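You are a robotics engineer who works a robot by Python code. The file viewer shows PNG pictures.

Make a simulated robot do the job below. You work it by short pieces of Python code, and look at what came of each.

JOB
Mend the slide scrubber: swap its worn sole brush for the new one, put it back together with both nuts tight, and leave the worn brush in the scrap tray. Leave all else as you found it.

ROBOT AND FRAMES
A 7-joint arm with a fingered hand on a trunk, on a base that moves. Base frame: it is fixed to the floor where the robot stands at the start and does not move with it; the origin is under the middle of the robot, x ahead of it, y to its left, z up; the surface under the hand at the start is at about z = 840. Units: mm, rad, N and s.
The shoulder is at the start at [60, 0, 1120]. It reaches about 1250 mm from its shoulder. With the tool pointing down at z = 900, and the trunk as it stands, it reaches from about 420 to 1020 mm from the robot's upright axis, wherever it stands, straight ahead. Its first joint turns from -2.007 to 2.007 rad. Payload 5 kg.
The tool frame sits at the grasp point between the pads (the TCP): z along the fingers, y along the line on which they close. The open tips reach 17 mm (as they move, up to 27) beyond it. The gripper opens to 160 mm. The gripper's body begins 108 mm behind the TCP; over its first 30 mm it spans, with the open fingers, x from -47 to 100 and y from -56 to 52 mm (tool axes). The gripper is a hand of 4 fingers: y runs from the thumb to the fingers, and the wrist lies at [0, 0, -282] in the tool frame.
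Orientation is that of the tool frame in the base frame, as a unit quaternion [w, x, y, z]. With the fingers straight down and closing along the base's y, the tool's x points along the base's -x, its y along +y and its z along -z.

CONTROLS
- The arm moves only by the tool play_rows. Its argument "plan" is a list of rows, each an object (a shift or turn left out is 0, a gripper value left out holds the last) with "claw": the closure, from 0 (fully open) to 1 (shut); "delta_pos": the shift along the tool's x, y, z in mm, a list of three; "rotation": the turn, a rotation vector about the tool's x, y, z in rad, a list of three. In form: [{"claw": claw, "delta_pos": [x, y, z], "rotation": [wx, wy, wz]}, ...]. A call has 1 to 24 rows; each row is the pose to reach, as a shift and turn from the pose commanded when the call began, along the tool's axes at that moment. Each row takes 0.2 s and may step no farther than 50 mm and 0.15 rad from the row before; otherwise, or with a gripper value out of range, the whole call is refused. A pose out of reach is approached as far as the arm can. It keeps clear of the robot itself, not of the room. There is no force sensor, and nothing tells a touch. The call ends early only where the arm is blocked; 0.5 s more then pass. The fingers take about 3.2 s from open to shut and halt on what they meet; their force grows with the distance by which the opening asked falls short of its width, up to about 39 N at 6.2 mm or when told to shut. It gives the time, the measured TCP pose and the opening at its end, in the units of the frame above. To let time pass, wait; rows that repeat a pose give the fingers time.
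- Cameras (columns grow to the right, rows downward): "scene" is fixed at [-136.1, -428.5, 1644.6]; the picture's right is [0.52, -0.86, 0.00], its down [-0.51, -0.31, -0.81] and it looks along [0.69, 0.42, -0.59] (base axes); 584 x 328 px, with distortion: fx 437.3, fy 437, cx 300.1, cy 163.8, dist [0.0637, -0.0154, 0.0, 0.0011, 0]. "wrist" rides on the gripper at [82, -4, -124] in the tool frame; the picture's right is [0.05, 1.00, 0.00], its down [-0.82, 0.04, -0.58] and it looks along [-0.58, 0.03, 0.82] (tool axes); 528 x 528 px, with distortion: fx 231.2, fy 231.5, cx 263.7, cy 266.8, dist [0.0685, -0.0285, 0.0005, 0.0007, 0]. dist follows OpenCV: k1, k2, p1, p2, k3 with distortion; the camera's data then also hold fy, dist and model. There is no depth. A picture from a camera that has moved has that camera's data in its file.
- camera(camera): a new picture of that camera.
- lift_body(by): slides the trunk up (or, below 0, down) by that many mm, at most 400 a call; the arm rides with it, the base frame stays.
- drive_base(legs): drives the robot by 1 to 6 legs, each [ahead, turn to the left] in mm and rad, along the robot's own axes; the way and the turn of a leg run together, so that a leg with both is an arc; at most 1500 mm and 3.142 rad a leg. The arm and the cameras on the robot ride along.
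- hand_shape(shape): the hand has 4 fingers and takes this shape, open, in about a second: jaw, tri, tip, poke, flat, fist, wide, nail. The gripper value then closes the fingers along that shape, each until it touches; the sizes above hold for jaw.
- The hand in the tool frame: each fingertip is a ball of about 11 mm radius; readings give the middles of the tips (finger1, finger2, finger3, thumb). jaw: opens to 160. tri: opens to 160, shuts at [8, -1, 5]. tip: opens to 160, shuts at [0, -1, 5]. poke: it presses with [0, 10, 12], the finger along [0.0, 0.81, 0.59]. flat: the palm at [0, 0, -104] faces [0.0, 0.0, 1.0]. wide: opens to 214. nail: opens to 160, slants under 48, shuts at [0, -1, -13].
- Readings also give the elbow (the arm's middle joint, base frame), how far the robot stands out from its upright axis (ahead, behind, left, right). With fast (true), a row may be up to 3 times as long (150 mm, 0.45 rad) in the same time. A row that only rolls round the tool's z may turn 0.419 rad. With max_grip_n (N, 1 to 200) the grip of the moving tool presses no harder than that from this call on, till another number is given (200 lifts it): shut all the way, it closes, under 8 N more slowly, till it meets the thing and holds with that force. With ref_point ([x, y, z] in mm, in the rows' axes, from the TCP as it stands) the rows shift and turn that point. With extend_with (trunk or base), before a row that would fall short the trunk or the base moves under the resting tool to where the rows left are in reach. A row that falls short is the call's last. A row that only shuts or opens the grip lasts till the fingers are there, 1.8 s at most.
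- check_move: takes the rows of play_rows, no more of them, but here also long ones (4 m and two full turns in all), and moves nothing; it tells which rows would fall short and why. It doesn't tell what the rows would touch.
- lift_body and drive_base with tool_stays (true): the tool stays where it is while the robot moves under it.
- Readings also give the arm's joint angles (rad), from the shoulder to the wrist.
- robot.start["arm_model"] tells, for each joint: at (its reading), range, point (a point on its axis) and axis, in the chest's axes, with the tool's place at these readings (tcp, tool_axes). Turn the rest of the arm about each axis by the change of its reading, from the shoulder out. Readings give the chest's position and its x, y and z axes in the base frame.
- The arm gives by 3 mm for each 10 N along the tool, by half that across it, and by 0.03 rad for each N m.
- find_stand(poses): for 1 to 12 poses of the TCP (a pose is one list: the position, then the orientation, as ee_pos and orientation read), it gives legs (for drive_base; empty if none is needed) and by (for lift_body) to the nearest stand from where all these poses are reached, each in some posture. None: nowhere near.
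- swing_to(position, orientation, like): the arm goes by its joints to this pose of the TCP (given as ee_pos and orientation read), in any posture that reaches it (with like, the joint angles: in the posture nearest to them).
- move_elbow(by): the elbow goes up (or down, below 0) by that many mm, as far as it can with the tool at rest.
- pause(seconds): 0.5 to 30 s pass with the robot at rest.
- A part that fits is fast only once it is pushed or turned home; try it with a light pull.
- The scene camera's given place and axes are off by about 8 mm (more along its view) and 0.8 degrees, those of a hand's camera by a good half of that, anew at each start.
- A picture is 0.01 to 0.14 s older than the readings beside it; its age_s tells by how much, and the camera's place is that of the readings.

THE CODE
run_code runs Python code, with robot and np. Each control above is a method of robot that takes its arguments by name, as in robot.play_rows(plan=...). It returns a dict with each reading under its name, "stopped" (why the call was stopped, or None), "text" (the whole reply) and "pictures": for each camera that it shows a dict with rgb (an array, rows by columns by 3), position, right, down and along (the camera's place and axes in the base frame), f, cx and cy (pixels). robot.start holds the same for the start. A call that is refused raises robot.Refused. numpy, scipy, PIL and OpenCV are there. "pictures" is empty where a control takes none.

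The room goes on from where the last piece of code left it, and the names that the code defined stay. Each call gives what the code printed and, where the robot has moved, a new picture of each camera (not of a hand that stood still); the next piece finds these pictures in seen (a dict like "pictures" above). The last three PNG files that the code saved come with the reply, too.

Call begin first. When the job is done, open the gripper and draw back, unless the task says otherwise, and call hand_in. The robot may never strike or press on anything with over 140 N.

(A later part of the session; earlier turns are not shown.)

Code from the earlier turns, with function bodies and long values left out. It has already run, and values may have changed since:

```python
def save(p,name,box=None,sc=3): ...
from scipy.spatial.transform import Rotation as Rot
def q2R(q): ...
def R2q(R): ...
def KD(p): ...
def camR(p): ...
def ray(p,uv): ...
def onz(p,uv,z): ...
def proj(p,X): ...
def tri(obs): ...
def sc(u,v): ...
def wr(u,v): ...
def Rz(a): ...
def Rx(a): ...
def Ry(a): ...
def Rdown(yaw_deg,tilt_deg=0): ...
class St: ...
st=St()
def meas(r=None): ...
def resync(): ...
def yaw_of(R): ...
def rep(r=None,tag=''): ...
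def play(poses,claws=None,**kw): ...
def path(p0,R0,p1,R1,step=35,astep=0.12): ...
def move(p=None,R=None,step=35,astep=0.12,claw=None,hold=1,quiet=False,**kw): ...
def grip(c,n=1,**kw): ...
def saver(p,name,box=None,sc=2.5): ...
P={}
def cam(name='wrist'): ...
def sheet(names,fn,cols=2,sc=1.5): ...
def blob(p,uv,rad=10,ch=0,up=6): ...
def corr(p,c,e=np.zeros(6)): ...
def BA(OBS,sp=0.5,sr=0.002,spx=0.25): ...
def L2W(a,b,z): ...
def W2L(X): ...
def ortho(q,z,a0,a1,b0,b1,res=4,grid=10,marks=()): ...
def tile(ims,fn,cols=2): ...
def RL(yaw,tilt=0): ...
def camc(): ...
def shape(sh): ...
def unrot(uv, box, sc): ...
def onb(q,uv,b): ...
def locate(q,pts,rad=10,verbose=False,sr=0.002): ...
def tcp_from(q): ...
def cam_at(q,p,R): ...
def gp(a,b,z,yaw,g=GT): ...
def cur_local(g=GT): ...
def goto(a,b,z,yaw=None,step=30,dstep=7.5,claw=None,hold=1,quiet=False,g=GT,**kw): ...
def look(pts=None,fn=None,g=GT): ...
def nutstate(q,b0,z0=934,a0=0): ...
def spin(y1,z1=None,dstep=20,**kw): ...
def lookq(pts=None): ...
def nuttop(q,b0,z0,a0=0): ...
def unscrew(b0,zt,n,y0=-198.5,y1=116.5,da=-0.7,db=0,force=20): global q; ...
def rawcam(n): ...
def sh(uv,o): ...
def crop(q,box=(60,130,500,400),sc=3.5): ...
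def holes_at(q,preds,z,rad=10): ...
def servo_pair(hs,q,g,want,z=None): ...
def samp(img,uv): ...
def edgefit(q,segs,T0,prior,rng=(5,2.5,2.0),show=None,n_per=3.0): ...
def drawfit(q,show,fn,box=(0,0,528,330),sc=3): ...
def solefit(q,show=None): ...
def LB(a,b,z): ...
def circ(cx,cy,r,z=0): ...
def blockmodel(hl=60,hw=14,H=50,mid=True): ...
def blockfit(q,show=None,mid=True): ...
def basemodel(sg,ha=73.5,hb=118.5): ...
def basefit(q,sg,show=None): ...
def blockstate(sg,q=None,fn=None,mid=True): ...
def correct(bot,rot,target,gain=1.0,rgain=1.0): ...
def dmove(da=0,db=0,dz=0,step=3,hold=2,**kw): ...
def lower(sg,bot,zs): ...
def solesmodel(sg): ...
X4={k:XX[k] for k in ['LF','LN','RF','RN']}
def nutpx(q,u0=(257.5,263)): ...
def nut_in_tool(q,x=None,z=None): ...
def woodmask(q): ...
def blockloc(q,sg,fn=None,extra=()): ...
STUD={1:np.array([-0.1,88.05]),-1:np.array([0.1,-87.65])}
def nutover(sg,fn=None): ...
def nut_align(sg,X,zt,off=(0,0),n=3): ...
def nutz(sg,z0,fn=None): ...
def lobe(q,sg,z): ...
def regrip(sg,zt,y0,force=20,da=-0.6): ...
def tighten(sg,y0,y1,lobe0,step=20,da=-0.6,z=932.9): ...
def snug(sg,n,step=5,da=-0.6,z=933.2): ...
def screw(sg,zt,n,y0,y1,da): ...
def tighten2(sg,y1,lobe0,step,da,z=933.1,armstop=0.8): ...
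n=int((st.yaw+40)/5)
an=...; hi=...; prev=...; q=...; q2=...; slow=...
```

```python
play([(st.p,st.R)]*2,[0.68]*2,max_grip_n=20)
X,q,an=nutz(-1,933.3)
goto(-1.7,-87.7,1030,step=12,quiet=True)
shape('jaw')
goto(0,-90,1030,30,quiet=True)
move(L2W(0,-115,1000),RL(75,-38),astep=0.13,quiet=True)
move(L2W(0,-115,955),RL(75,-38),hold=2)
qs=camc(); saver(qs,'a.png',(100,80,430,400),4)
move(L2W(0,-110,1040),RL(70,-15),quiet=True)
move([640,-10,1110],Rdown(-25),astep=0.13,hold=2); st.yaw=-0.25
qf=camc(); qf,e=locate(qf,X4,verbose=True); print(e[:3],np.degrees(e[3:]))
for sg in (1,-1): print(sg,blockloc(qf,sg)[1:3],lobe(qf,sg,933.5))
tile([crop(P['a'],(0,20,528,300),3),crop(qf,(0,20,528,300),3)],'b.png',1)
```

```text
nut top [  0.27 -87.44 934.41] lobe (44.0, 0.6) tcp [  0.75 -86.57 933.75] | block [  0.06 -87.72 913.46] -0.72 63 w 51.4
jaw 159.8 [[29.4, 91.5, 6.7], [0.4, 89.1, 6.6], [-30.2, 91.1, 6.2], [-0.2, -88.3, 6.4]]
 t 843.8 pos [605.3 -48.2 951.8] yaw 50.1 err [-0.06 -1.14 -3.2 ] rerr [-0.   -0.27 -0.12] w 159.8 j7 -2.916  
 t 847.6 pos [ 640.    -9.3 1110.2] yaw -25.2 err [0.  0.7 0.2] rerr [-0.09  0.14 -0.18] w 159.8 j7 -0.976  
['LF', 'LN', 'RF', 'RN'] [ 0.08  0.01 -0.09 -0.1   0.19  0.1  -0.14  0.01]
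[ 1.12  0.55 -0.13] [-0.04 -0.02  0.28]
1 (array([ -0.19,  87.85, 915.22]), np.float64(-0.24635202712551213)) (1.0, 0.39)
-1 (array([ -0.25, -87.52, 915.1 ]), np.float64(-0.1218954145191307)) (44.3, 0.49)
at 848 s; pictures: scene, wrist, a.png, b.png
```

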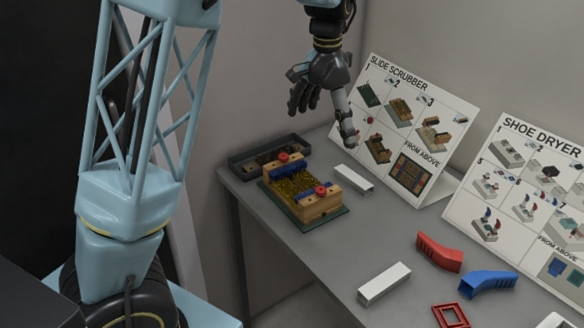

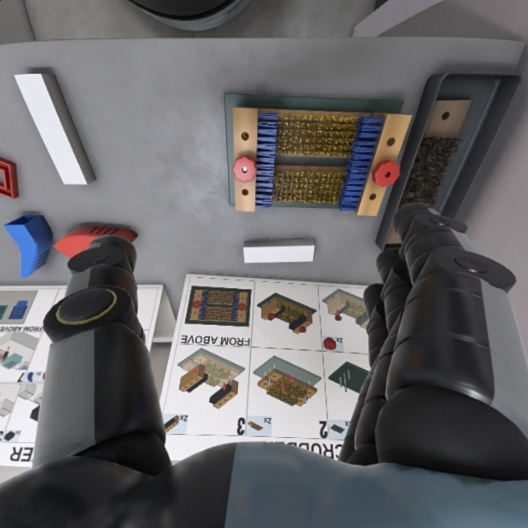

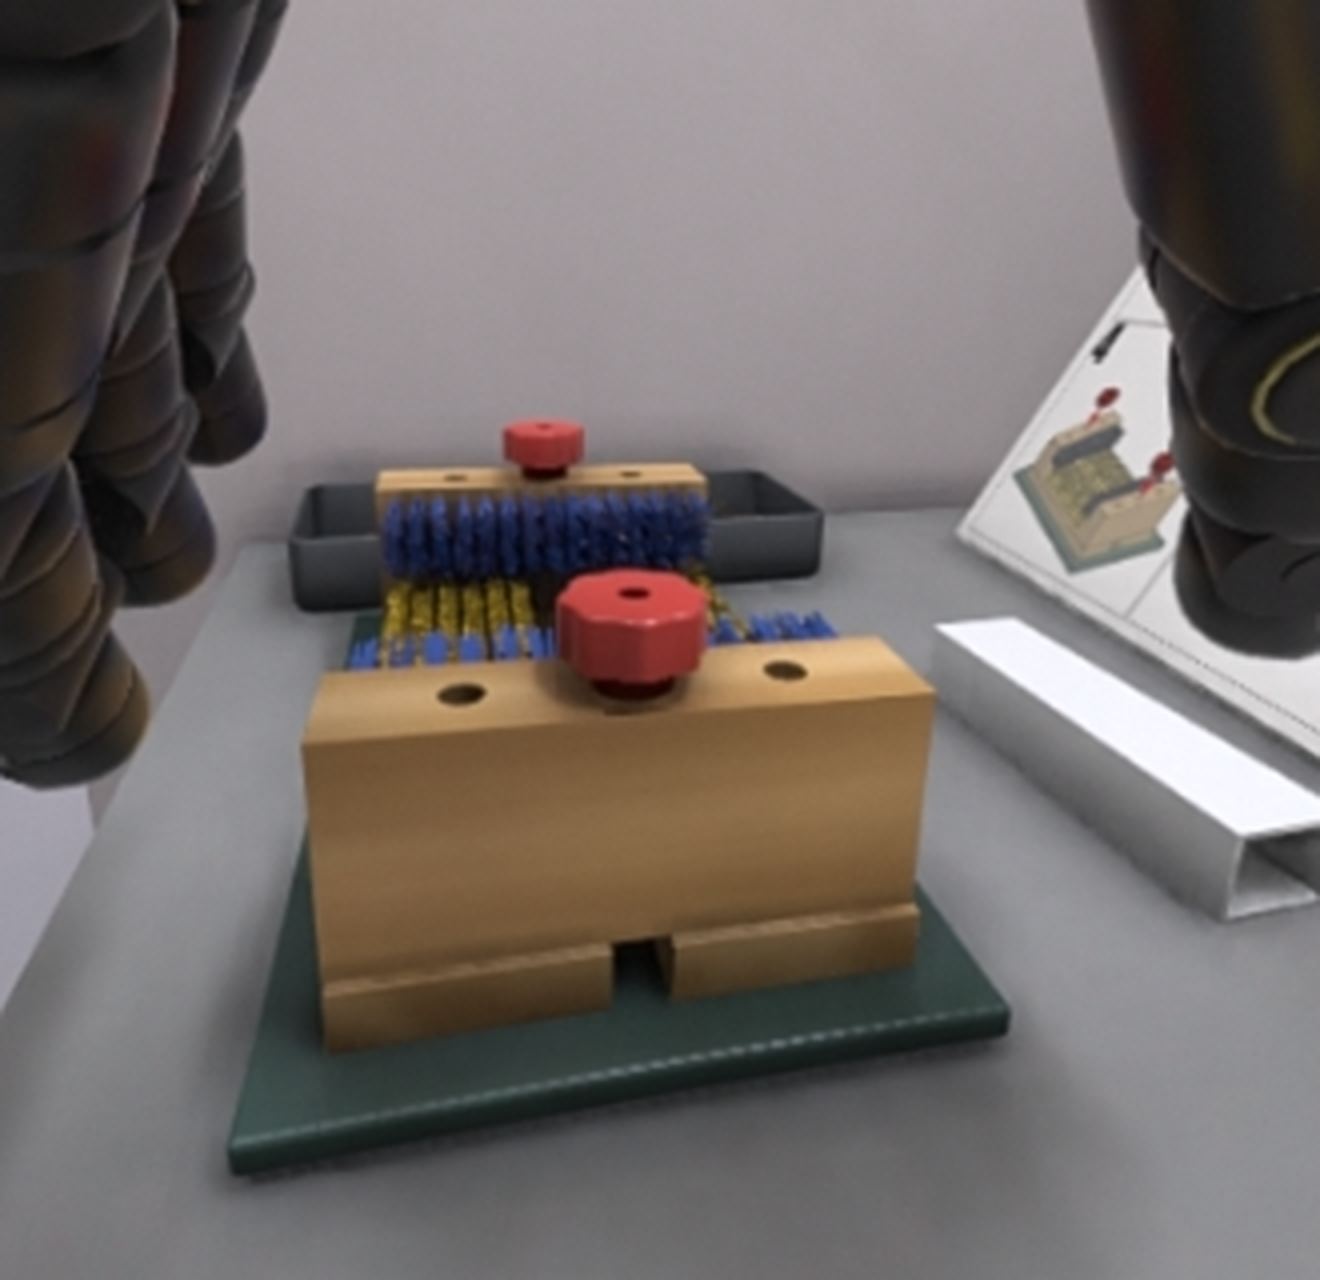

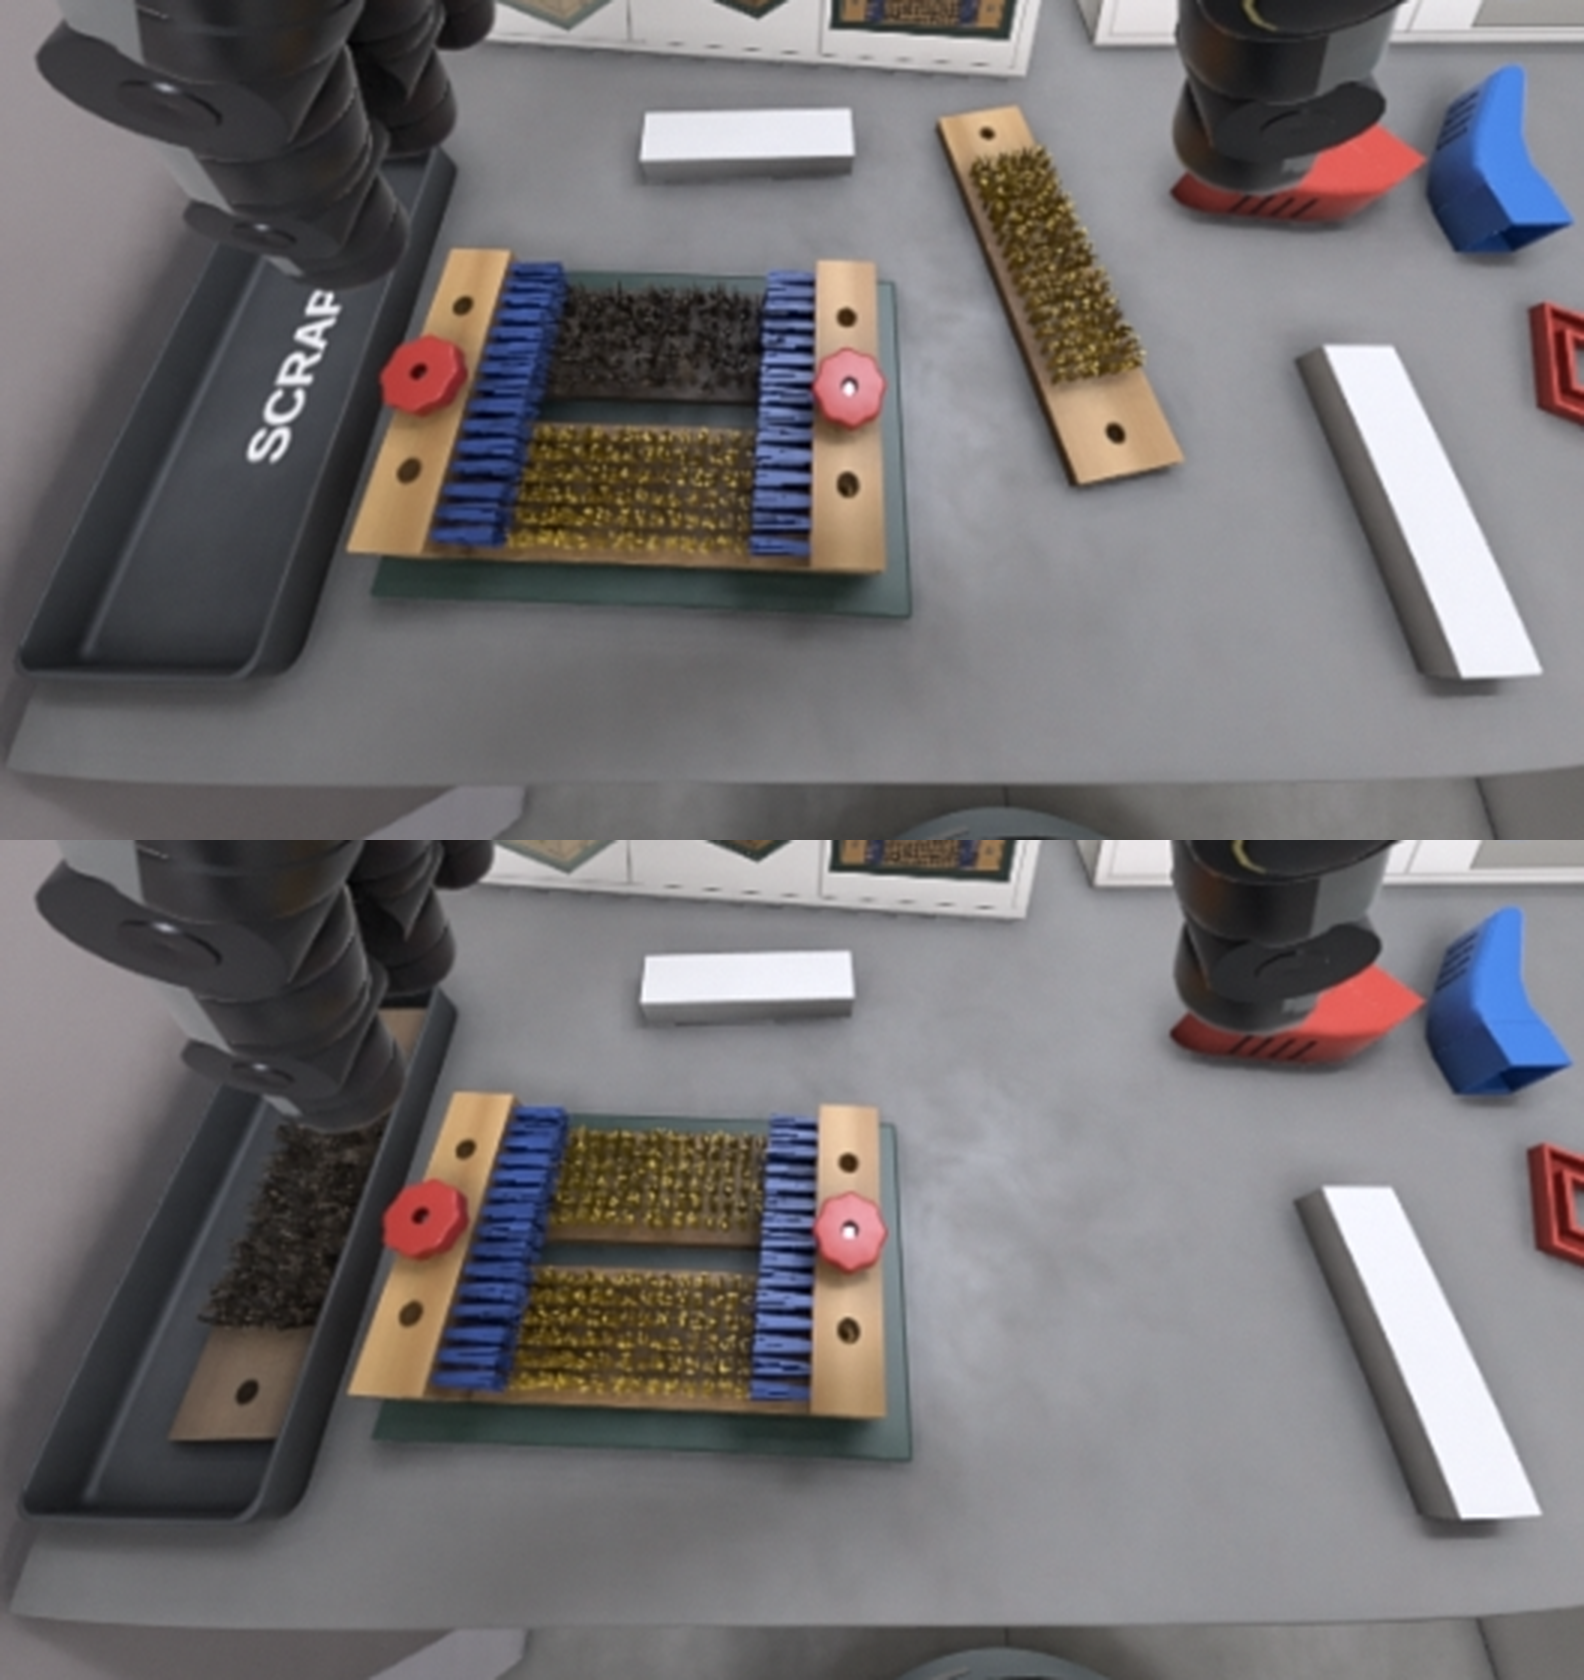

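Request:
hand_in()

```text
Handed in.
```

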